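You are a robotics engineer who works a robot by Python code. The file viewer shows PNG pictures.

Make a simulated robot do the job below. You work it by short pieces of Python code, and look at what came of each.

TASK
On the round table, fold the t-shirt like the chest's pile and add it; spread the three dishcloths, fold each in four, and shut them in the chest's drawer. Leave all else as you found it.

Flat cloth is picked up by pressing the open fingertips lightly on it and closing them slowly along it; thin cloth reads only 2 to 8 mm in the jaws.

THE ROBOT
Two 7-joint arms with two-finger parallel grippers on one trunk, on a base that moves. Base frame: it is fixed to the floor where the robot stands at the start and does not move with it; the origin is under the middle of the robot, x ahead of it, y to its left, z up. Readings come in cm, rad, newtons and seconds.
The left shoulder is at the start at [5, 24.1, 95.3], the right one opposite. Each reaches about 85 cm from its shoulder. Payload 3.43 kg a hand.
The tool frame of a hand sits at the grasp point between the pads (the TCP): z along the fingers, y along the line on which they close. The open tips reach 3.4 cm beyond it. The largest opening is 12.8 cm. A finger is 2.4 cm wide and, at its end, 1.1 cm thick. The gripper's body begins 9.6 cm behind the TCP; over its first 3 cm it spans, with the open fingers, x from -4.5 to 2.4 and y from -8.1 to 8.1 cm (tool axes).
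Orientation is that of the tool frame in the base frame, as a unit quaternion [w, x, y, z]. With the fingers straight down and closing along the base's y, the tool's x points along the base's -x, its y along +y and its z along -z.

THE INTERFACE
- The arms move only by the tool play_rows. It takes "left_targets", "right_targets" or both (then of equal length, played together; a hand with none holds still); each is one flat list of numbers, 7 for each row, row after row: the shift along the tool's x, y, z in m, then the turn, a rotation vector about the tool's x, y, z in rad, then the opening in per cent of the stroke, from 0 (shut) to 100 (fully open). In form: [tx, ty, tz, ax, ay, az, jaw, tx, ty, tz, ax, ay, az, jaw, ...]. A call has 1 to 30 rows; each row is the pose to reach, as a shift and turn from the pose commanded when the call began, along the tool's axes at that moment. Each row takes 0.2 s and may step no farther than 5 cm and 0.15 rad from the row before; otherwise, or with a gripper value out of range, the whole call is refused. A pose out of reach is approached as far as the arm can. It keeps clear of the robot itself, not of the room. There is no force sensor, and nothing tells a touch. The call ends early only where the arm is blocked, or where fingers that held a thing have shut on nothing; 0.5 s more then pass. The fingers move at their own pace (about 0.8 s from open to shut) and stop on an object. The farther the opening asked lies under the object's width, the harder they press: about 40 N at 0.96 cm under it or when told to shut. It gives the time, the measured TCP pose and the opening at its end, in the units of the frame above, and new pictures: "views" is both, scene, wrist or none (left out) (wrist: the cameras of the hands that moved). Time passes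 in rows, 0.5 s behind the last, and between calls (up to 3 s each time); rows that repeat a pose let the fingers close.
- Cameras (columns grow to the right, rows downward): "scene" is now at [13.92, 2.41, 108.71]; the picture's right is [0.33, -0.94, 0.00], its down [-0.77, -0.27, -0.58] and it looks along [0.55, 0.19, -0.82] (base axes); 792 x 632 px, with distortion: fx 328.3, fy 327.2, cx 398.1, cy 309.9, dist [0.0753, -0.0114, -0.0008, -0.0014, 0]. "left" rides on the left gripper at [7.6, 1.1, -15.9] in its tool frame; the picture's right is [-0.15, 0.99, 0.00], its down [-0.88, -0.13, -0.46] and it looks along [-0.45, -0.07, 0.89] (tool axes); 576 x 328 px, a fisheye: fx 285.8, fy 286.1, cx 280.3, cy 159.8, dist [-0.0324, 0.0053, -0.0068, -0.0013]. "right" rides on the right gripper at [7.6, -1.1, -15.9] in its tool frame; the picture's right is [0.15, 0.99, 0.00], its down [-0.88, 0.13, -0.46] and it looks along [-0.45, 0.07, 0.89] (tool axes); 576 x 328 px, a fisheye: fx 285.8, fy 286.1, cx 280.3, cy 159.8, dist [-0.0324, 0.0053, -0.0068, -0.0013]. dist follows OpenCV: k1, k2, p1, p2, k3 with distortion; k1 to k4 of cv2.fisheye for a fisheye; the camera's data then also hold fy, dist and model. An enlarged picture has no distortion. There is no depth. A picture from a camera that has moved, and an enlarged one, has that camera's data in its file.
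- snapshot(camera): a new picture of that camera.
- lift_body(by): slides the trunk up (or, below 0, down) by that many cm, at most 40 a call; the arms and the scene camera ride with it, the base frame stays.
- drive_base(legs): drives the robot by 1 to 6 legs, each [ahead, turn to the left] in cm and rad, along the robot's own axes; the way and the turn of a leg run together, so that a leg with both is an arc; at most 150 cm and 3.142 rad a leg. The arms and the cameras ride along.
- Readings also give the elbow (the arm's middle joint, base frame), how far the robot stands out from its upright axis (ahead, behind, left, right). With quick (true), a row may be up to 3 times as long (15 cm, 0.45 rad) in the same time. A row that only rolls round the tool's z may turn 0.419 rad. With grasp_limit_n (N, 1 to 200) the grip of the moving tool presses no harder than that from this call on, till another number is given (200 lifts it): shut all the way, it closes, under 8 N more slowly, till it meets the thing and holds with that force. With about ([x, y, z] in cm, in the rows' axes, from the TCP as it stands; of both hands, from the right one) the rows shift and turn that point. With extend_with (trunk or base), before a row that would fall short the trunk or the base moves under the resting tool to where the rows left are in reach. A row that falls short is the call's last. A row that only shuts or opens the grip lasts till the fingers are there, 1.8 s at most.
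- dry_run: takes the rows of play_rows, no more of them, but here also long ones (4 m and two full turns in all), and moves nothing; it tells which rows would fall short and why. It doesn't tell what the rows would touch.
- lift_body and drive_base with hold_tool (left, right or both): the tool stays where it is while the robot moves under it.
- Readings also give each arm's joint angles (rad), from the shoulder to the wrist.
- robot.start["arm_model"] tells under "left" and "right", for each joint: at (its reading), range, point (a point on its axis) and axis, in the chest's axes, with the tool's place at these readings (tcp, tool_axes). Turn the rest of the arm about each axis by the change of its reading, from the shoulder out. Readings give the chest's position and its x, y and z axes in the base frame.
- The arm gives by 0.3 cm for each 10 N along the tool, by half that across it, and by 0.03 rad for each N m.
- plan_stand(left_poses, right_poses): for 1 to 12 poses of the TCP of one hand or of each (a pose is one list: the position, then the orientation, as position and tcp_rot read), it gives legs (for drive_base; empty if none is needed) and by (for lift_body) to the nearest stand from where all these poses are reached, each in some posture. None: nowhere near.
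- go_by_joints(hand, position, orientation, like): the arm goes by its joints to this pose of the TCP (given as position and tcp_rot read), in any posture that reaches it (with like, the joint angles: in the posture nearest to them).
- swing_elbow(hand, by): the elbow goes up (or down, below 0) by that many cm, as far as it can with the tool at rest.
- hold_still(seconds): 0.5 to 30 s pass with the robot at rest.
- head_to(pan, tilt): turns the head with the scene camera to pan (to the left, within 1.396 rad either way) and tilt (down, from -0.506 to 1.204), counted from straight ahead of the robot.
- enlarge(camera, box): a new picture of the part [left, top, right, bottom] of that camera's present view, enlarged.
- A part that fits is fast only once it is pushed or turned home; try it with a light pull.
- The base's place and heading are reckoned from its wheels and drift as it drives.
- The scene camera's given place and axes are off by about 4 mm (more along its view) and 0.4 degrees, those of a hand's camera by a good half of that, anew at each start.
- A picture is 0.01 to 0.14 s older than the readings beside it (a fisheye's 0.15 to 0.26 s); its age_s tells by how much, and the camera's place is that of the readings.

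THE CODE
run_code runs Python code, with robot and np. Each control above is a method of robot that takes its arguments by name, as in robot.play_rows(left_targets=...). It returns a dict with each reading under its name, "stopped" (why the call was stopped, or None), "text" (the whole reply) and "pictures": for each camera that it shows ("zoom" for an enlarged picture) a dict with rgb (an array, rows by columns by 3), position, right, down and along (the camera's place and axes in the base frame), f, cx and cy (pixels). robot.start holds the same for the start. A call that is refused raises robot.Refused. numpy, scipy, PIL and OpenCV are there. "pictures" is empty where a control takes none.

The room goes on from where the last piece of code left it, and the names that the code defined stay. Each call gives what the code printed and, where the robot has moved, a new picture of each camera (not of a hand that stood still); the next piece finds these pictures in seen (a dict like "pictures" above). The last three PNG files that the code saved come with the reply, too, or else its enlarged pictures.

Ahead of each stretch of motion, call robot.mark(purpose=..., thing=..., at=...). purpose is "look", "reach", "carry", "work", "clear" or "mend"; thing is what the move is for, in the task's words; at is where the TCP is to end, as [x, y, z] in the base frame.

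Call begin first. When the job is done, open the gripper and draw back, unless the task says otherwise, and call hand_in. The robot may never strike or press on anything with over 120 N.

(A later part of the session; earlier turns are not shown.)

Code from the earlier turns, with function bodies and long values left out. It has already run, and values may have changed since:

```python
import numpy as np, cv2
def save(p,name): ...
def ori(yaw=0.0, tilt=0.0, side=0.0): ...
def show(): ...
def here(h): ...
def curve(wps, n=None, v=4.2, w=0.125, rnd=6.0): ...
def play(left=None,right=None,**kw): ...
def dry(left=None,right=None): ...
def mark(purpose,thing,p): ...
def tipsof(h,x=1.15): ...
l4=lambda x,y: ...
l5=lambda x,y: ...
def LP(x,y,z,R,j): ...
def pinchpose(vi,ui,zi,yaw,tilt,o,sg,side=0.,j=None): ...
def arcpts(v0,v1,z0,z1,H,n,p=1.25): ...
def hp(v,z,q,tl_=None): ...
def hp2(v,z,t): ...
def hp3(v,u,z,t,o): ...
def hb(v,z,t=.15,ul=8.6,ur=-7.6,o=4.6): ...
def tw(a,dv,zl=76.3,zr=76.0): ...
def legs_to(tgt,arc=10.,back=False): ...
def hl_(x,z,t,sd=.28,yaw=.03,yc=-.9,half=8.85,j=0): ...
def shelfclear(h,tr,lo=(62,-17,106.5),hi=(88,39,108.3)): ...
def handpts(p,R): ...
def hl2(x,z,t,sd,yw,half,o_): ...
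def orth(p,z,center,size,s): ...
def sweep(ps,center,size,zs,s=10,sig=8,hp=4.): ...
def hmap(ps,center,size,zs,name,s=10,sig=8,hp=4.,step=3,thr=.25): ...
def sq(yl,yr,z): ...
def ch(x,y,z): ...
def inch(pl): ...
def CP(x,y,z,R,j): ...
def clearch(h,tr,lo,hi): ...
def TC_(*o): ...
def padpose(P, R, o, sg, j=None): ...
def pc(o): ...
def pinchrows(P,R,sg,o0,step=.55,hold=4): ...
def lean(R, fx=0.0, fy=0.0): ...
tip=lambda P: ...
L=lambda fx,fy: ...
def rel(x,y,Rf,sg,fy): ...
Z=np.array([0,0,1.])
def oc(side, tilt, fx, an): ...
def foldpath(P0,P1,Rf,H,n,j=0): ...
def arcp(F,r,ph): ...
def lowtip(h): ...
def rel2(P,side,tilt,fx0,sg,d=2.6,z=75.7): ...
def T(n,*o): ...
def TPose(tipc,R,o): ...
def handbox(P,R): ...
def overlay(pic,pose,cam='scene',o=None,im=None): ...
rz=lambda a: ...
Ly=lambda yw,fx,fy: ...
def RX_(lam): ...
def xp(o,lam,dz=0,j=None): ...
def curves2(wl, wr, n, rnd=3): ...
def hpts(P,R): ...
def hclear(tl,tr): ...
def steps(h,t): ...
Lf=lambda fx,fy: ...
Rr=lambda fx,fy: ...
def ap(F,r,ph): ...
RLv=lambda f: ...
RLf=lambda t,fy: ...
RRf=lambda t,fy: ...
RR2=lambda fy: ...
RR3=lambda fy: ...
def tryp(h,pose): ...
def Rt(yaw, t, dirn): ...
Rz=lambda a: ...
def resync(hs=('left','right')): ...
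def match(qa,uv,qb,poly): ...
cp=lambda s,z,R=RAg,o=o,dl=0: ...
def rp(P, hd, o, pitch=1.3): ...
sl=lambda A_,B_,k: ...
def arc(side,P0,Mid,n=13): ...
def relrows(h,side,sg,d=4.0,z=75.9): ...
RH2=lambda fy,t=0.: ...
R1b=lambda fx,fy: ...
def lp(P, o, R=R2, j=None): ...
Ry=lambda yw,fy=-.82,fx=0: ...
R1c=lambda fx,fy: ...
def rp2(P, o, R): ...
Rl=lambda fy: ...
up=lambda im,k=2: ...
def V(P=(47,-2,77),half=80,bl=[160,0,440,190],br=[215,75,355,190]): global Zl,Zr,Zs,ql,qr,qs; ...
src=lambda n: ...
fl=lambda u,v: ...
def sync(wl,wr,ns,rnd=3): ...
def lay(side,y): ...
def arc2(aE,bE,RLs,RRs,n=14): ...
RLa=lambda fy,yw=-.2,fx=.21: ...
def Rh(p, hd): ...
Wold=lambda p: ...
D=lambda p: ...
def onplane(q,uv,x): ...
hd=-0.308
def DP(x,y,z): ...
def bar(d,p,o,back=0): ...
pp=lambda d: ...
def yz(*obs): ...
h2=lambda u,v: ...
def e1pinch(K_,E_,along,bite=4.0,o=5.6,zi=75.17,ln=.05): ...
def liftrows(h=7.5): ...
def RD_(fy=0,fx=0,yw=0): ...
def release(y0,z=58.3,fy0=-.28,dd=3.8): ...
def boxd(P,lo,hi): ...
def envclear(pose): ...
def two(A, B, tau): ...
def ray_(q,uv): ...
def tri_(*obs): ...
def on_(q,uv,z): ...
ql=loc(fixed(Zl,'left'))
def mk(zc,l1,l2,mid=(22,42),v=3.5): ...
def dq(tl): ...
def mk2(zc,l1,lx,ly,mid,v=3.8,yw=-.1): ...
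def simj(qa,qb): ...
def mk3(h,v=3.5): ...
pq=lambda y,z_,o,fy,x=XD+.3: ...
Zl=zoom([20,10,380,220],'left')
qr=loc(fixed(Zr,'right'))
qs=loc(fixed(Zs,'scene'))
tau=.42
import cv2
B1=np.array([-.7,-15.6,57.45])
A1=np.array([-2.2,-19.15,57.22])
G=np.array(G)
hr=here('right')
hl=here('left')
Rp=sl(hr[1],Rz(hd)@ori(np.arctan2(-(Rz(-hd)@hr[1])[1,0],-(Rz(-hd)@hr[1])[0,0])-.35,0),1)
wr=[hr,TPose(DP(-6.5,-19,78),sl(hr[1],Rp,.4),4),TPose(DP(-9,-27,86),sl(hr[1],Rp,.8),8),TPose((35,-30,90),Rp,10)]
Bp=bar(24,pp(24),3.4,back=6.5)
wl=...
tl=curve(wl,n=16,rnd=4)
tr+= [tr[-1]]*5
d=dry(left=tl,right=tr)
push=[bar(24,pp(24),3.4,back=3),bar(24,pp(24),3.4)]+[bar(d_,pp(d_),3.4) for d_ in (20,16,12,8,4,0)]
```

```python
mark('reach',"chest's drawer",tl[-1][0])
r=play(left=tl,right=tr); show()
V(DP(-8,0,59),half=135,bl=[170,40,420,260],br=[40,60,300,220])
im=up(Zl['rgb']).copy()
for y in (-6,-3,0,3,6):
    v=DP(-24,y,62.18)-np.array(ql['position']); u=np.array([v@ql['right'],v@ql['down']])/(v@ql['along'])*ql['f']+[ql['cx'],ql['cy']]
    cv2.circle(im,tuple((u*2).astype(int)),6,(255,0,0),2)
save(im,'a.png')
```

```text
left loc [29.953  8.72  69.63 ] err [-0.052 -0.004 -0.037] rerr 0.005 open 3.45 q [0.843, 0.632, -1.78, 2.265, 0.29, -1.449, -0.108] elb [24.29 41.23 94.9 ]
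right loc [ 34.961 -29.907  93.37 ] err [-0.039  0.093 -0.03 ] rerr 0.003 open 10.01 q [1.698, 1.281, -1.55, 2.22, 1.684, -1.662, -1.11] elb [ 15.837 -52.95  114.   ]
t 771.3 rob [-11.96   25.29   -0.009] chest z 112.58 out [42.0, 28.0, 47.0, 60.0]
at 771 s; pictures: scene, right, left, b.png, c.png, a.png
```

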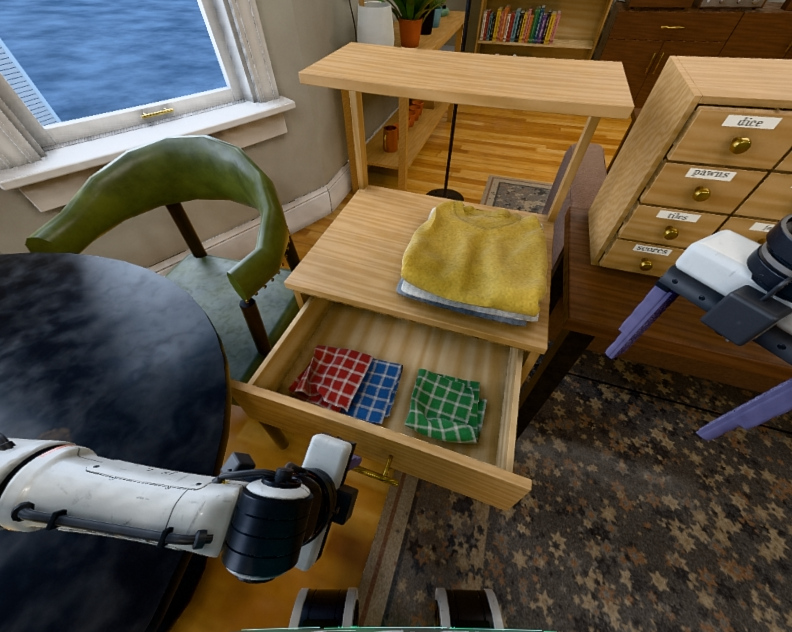

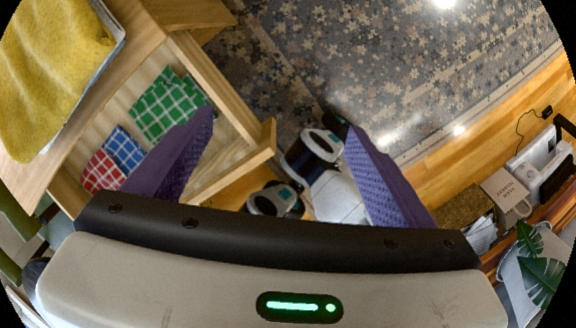

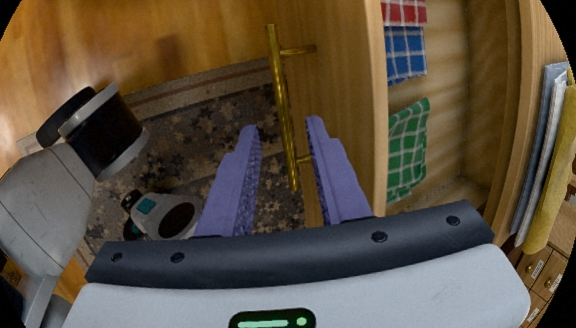

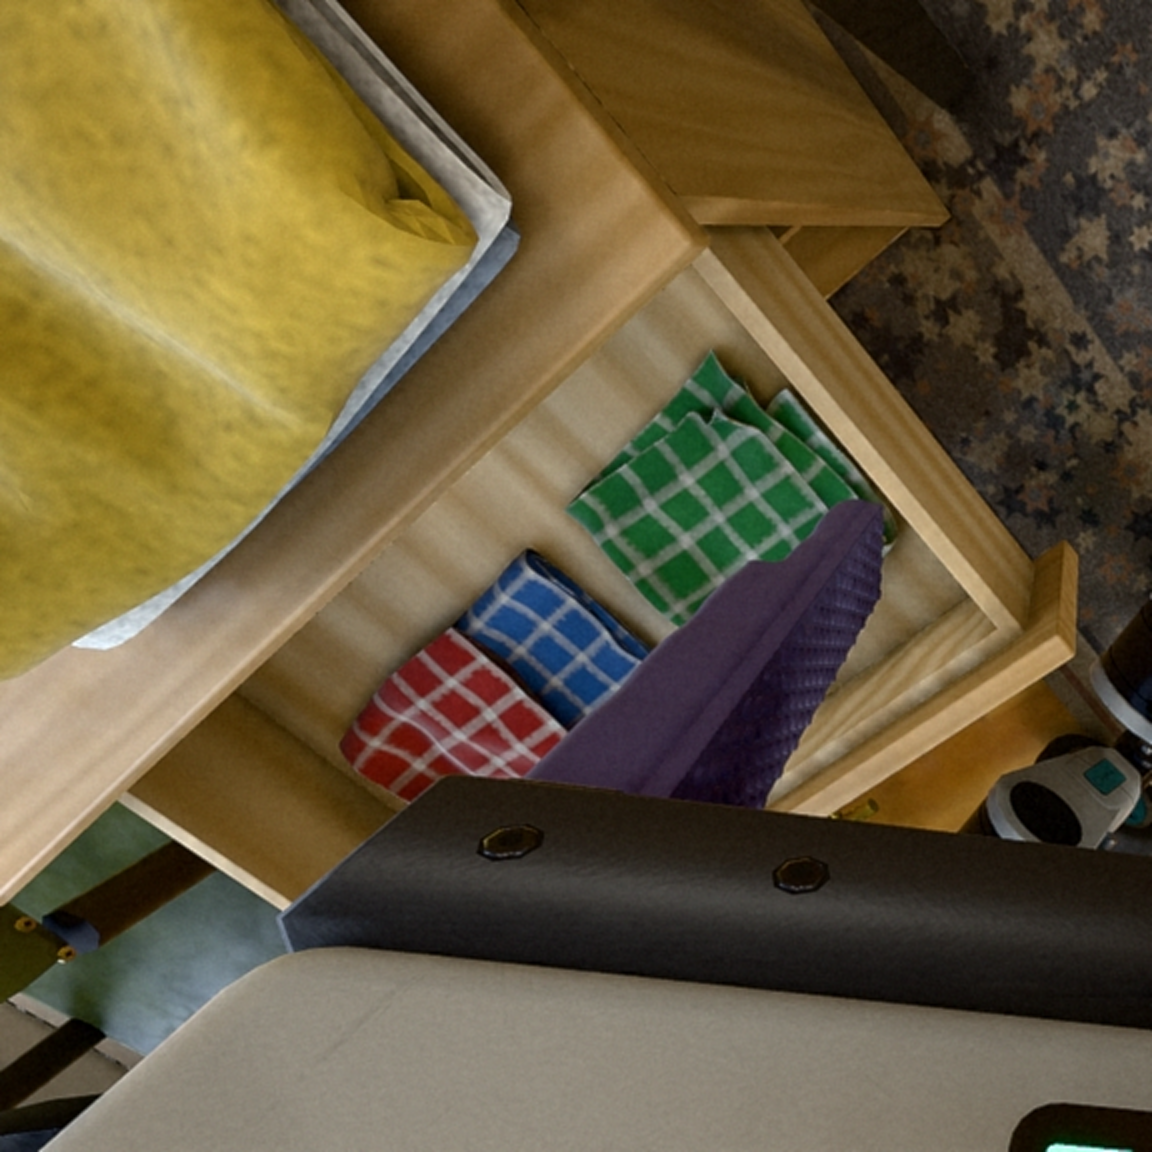

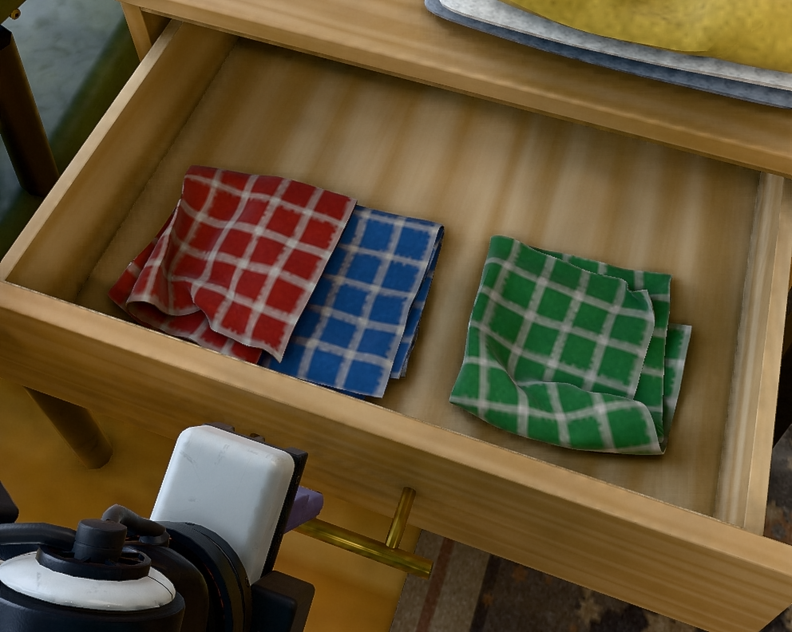

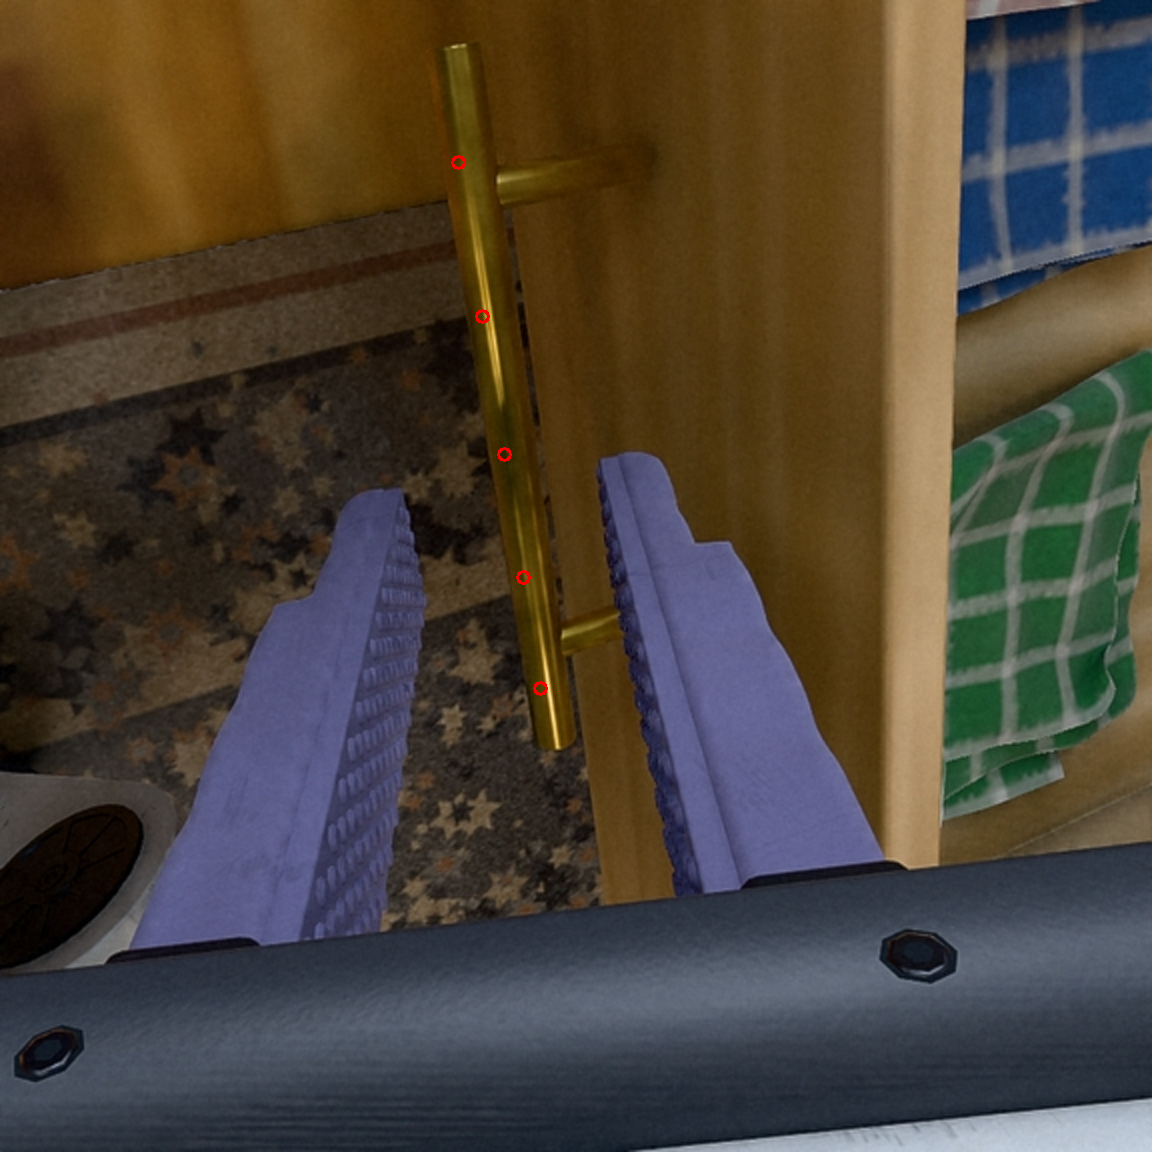

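```python
g=[bar(23.85,pp(24),3.4,back=b) for b in (4.2,2,.5)]+[bar(23.85,pp(24),0),bar(23.85,pp(24),0)]
mark('reach',"chest's drawer",g[-1][0])
d=dry(left=g); assert 'every row' in d['text']
r=play(left=g); show()
print(r['text'][:300])
```

```text
every row is in reach
left loc [32.61   7.874 63.77 ] err [-0.063 -0.001  0.038] rerr 0.006 open 1.06 q [0.813, 0.572, -1.81, 2.028, 0.264, -1.274, -0.126] elb [24.414 39.641 93.6  ]
right loc [ 34.95  -29.897  93.38 ] err [-0.059  0.093 -0.02 ] rerr 0.003 open 10.01 q [1.698, 1.281, -1.548, 2.22, 1.686, -1.663, -1.11] elb [ 15.847 -52.94  114.   ]
t 772.7 rob [-11.97   25.28   -0.009] chest z 112.54 out [42.0, 28.0, 46.0, 60.0]
time_s: 772.7
left_position: [20.71, 32.86, 63.77]
left_tcp_rot: [0.166, 0.793, 0.573, 0.122]
left_opening: 1.06
left_joint angles: [0.813, 0.572, -1.81, 2.028, 0.264, -1.274, -0.126]
left_elbow: [12.8, 64.7, 93.6]
right_position: [22.71, -4.93, 93.38]
right_tcp_rot: [0.0, 0.854, -0.521, 0.001]
righ
at 773 s; pictures: scene, left
```

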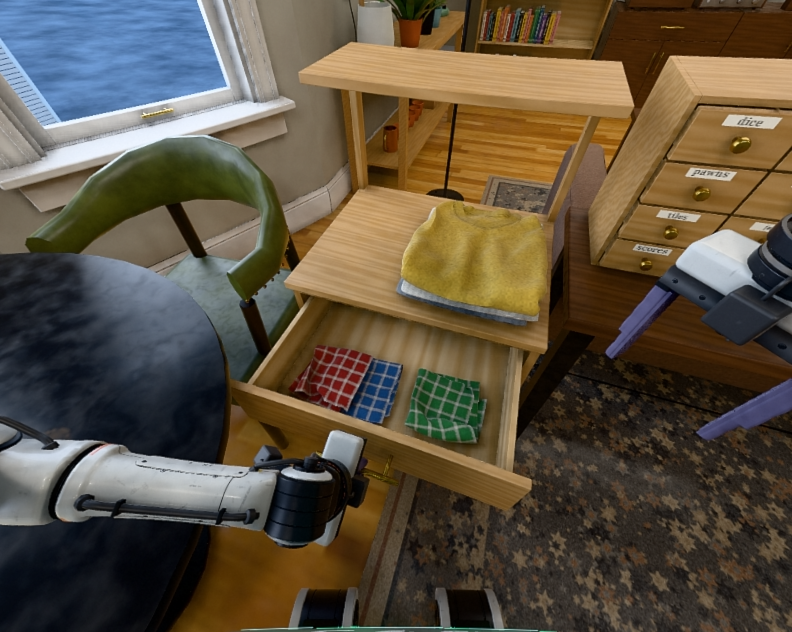

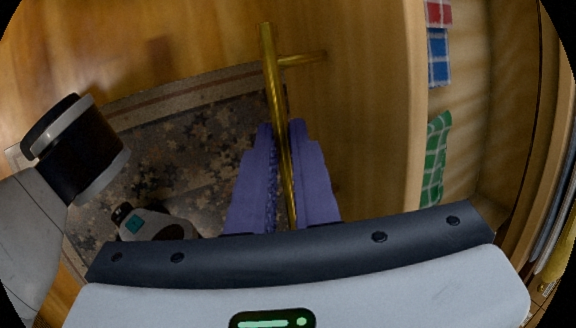

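```python
ds=[23.5,22.6,21.2,19.4,17.3,15.1,12.9,10.7,8.5,6.5,4.7,3.2,2.0,1.1,.5,.1,-.15]
g=[bar(d_,pp(max(d_,0)),0) for d_ in ds]
print(steps('left',g))
d=dry(left=g); assert 'every row' in d['text']
mark('work',"chest's drawer",g[-1][0])
r=play(left=g); show(); print(r['stopped'])
V(DP(3,-5,68),half=150,bl=[200,0,480,260],br=[40,40,300,220])
```

```text
(np.float64(2.14), 0.049)
every row is in reach
left loc [54.616  0.712 63.12 ] err [-0.271 -0.097 -0.049] rerr 0.013 open 1.06 q [0.806, 0.281, -1.698, 1.319, -0.236, -0.813, 0.056] elb [26.691 31.151 91.3  ]
right loc [ 34.951 -29.907  93.39 ] err [-0.059  0.093 -0.01 ] rerr 0.003 open 10.01 q [1.7, 1.281, -1.548, 2.22, 1.686, -1.663, -1.11] elb [ 15.847 -52.95  113.9  ]
t 776.4 rob [-11.97   25.29   -0.009] chest z 112.52 out [58.0, 28.0, 37.0, 60.0]
None
at 776 s; pictures: scene, left, a.png, b.png, c.png
```

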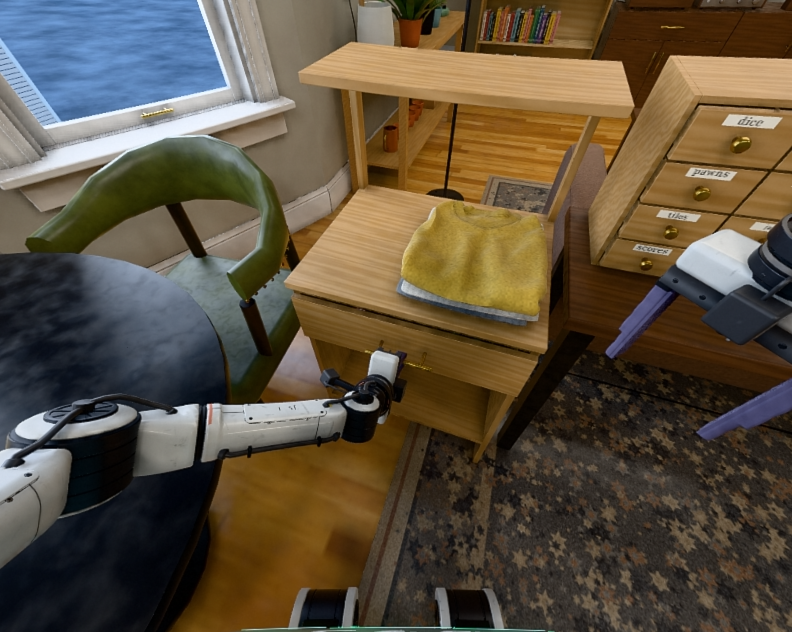

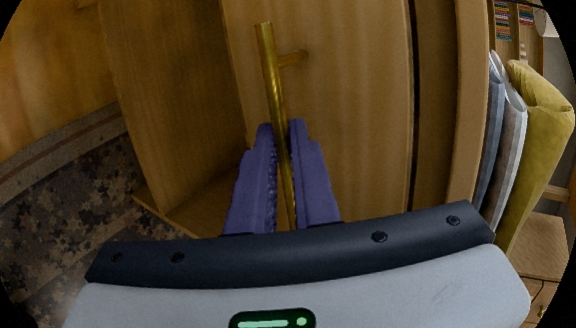

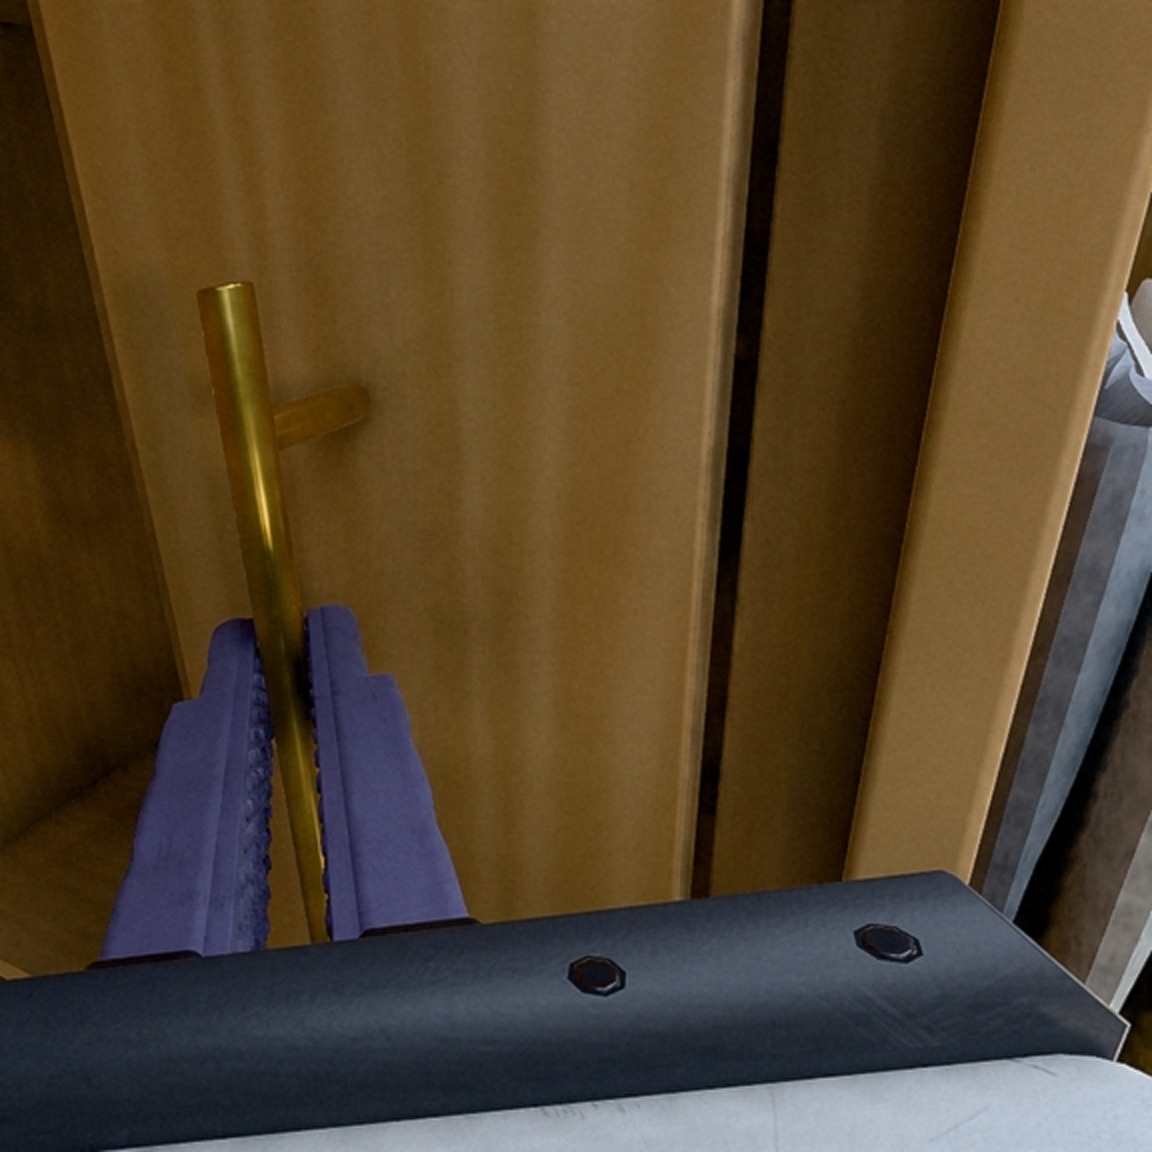

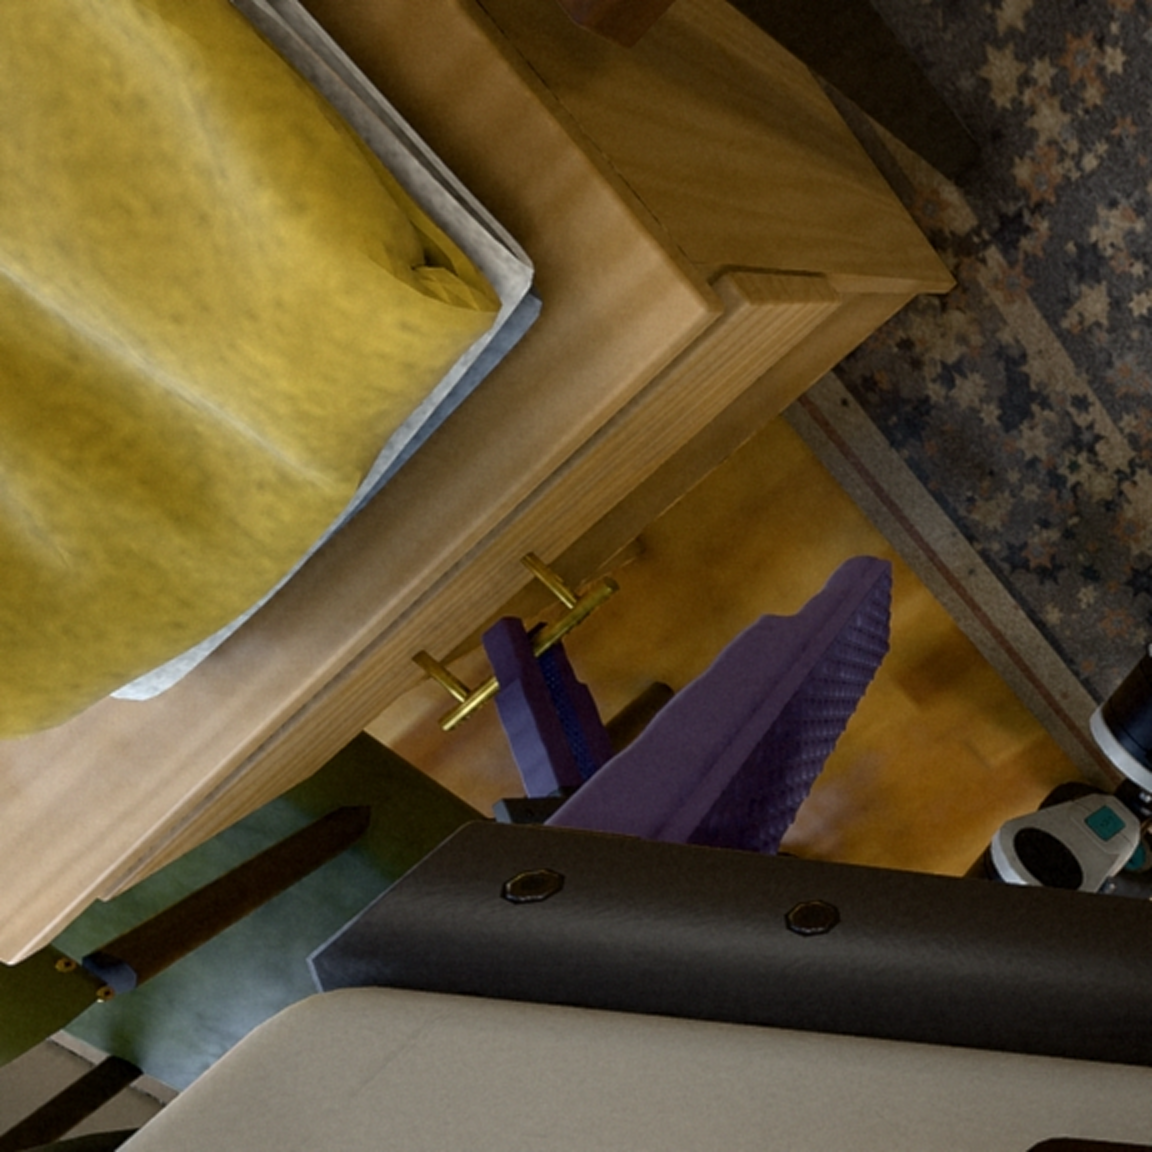

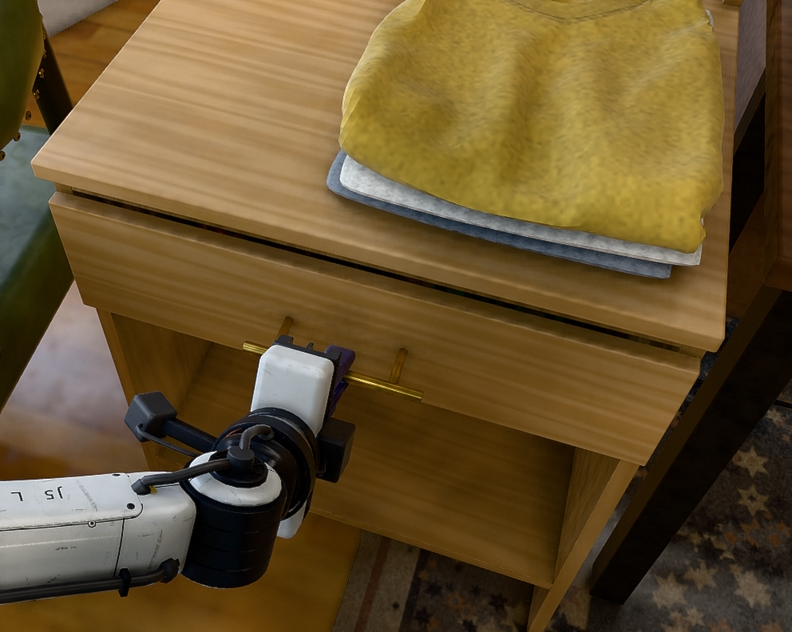

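```python
g=[bar(0,.95,3.4),bar(0,.95,3.4,back=.8),bar(0,.95,3.4,back=3.2),bar(0,.93,4.5,back=6.5),bar(0,.88,7,back=10.3),bar(0,.82,9.5,back=14),bar(0,.78,10,back=16.5)]
print(steps('left',g),[D(tip(p)).round(1) for p in g])
d=dry(left=g); assert 'every row' in d['text']
mark('clear',"chest's drawer",g[-1][0])
r=play(left=g); show(); print(r['stopped'])
V(DP(10,-5,72),half=150,bl=[150,0,480,260],br=[40,40,300,220])
```

```text
(np.float64(3.83), 0.06) [array([ 1.4, -0. , 61.2]), array([ 0.7, -0. , 61.7]), array([-1.2, -0. , 63. ]), array([-3.8,  0. , 65. ]), array([-6.6,  0. , 67.7]), array([-9. , -0. , 70.6]), array([-10.4,  -0. ,  72.7])]
every row is in reach
left loc [43.792  4.394 75.11 ] err [-0.072  0.08  -0.009] rerr 0.005 open 9.96 q [0.929, 0.56, -1.665, 2.082, 0.108, -1.29, -0.152] elb [26.808 39.263 96.   ]
right loc [ 34.95  -29.897  93.37 ] err [-0.049  0.093 -0.03 ] rerr 0.003 open 10.01 q [1.7, 1.281, -1.548, 2.22, 1.686, -1.665, -1.11] elb [ 15.837 -52.94  113.9  ]
t 778.4 rob [-11.96   25.28   -0.009] chest z 112.5 out [50.0, 28.0, 45.0, 59.0]
None
at 778 s; pictures: scene, left, a.png, b.png, c.png
```

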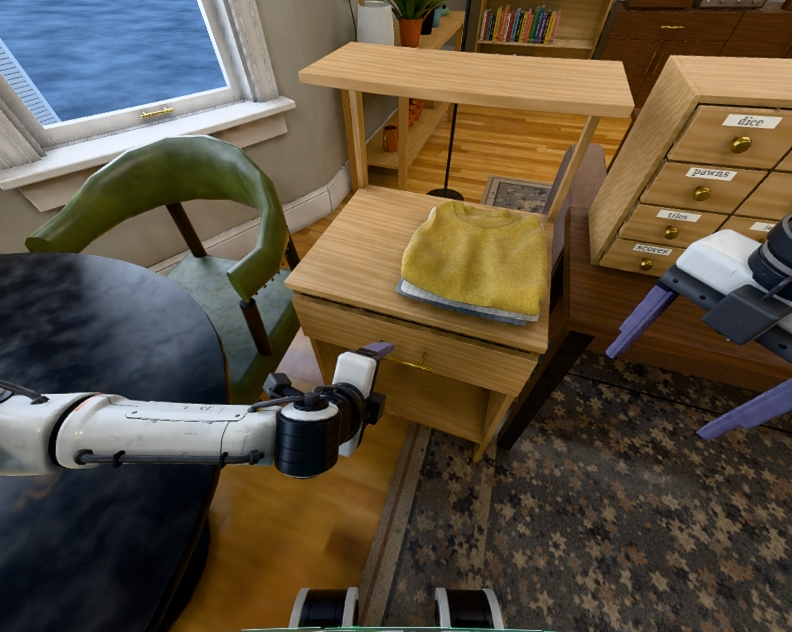

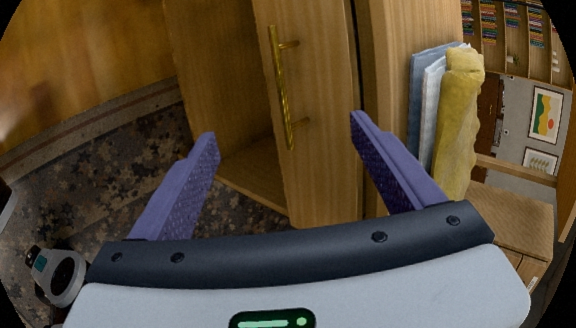

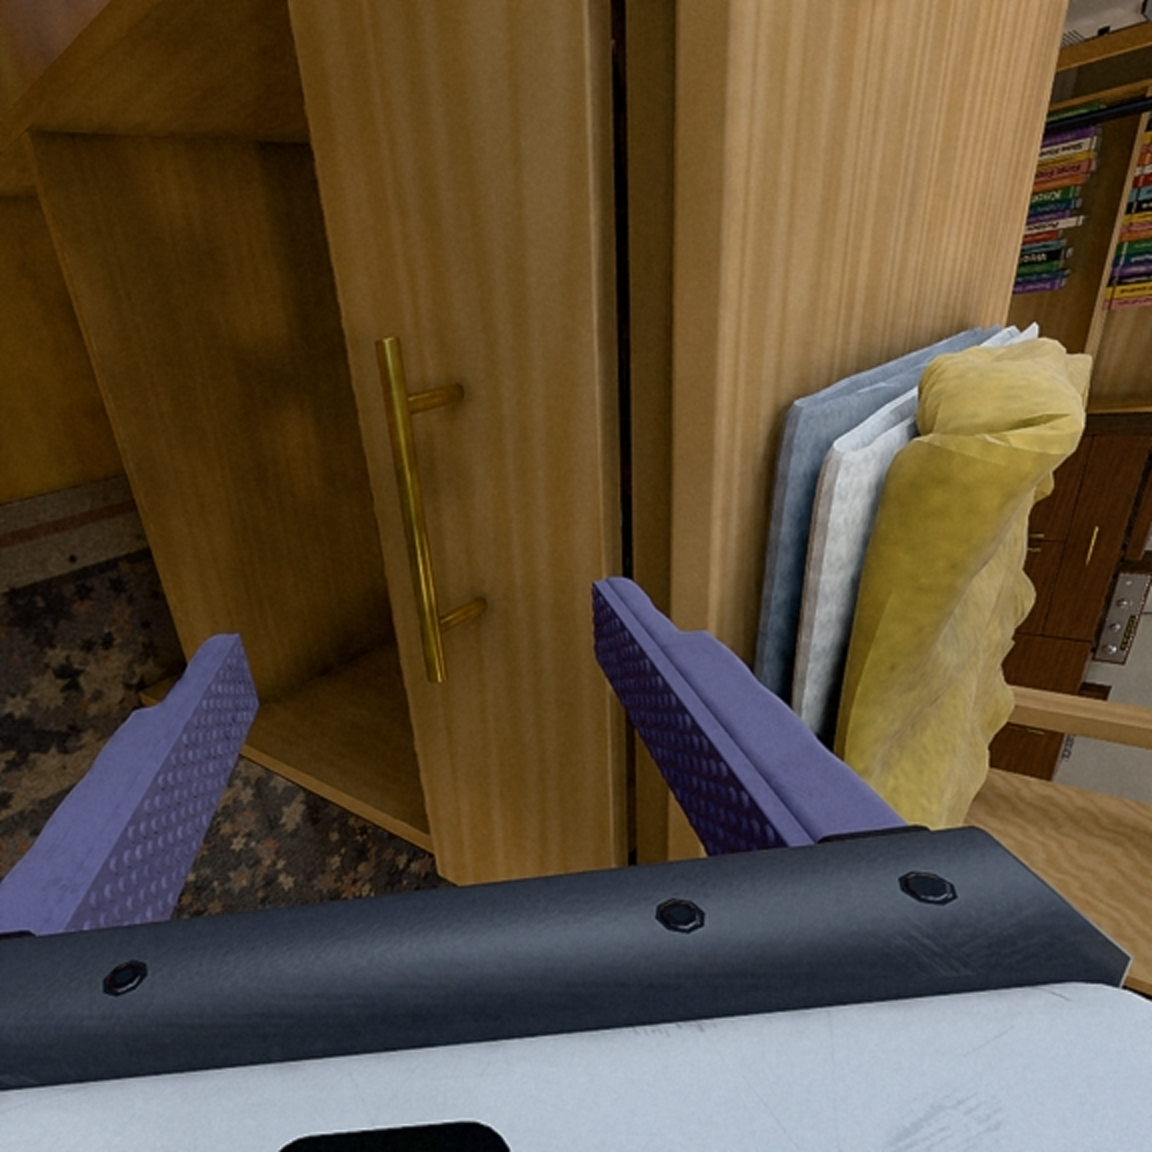

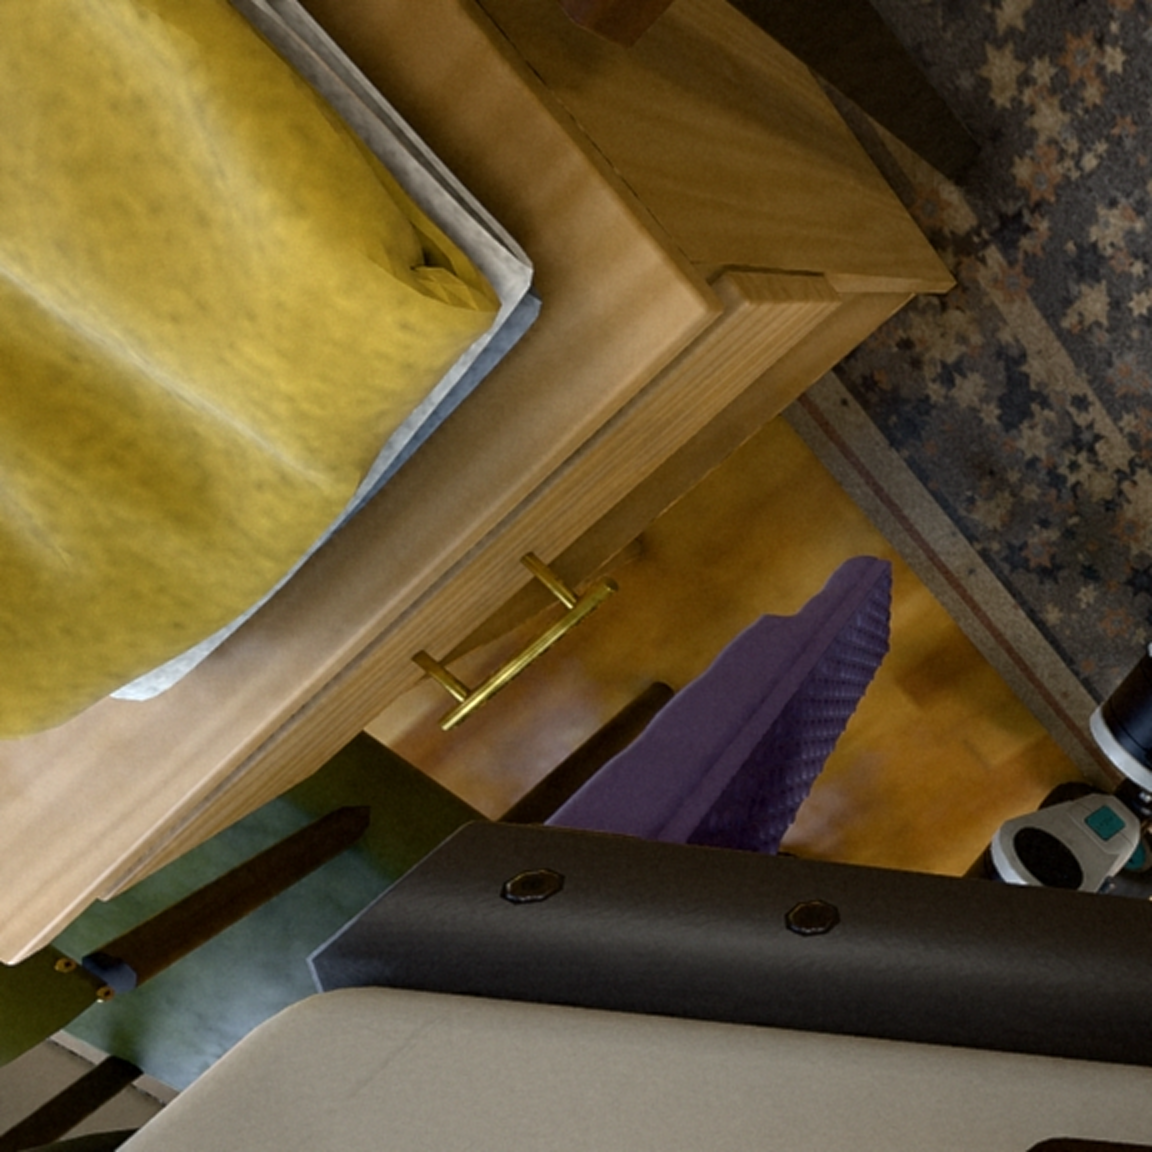

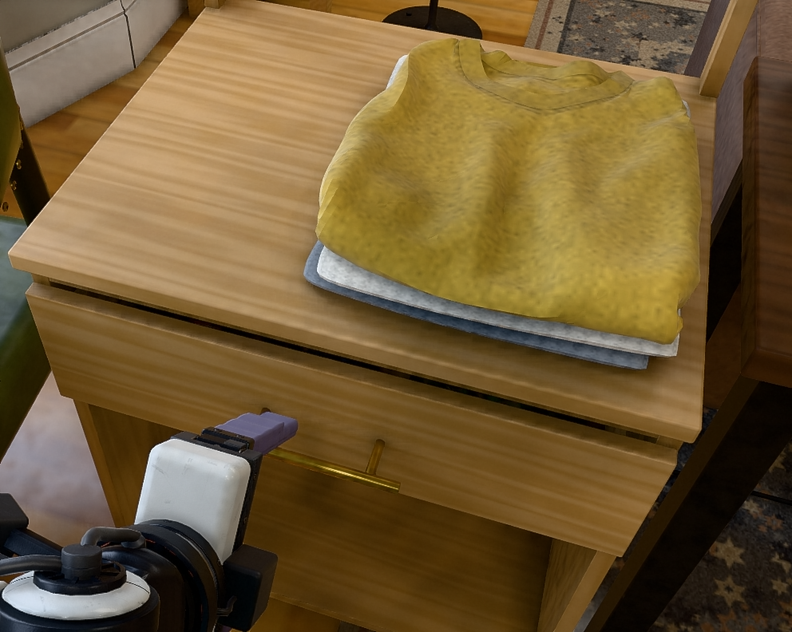

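```python
for nm,o in [('left end',[(ql,h2(386,341)),(qr,h2(446,724))]),('right end',[(ql,h2(437,679)),(qr,h2(612,586)),(qs,(399,488))])]:
    p,e=tri_(*o); print(nm,D(p).round(2),e)
```

```text
left end [-0.1   7.79 62.08] [0.13 0.13]
right end [-0.27 -7.96 62.15] [0.23 0.31 0.09]
at 778 s; pictures: none, as the robot has not moved
```

Request:
hand_in()

```text
Handed in.
```

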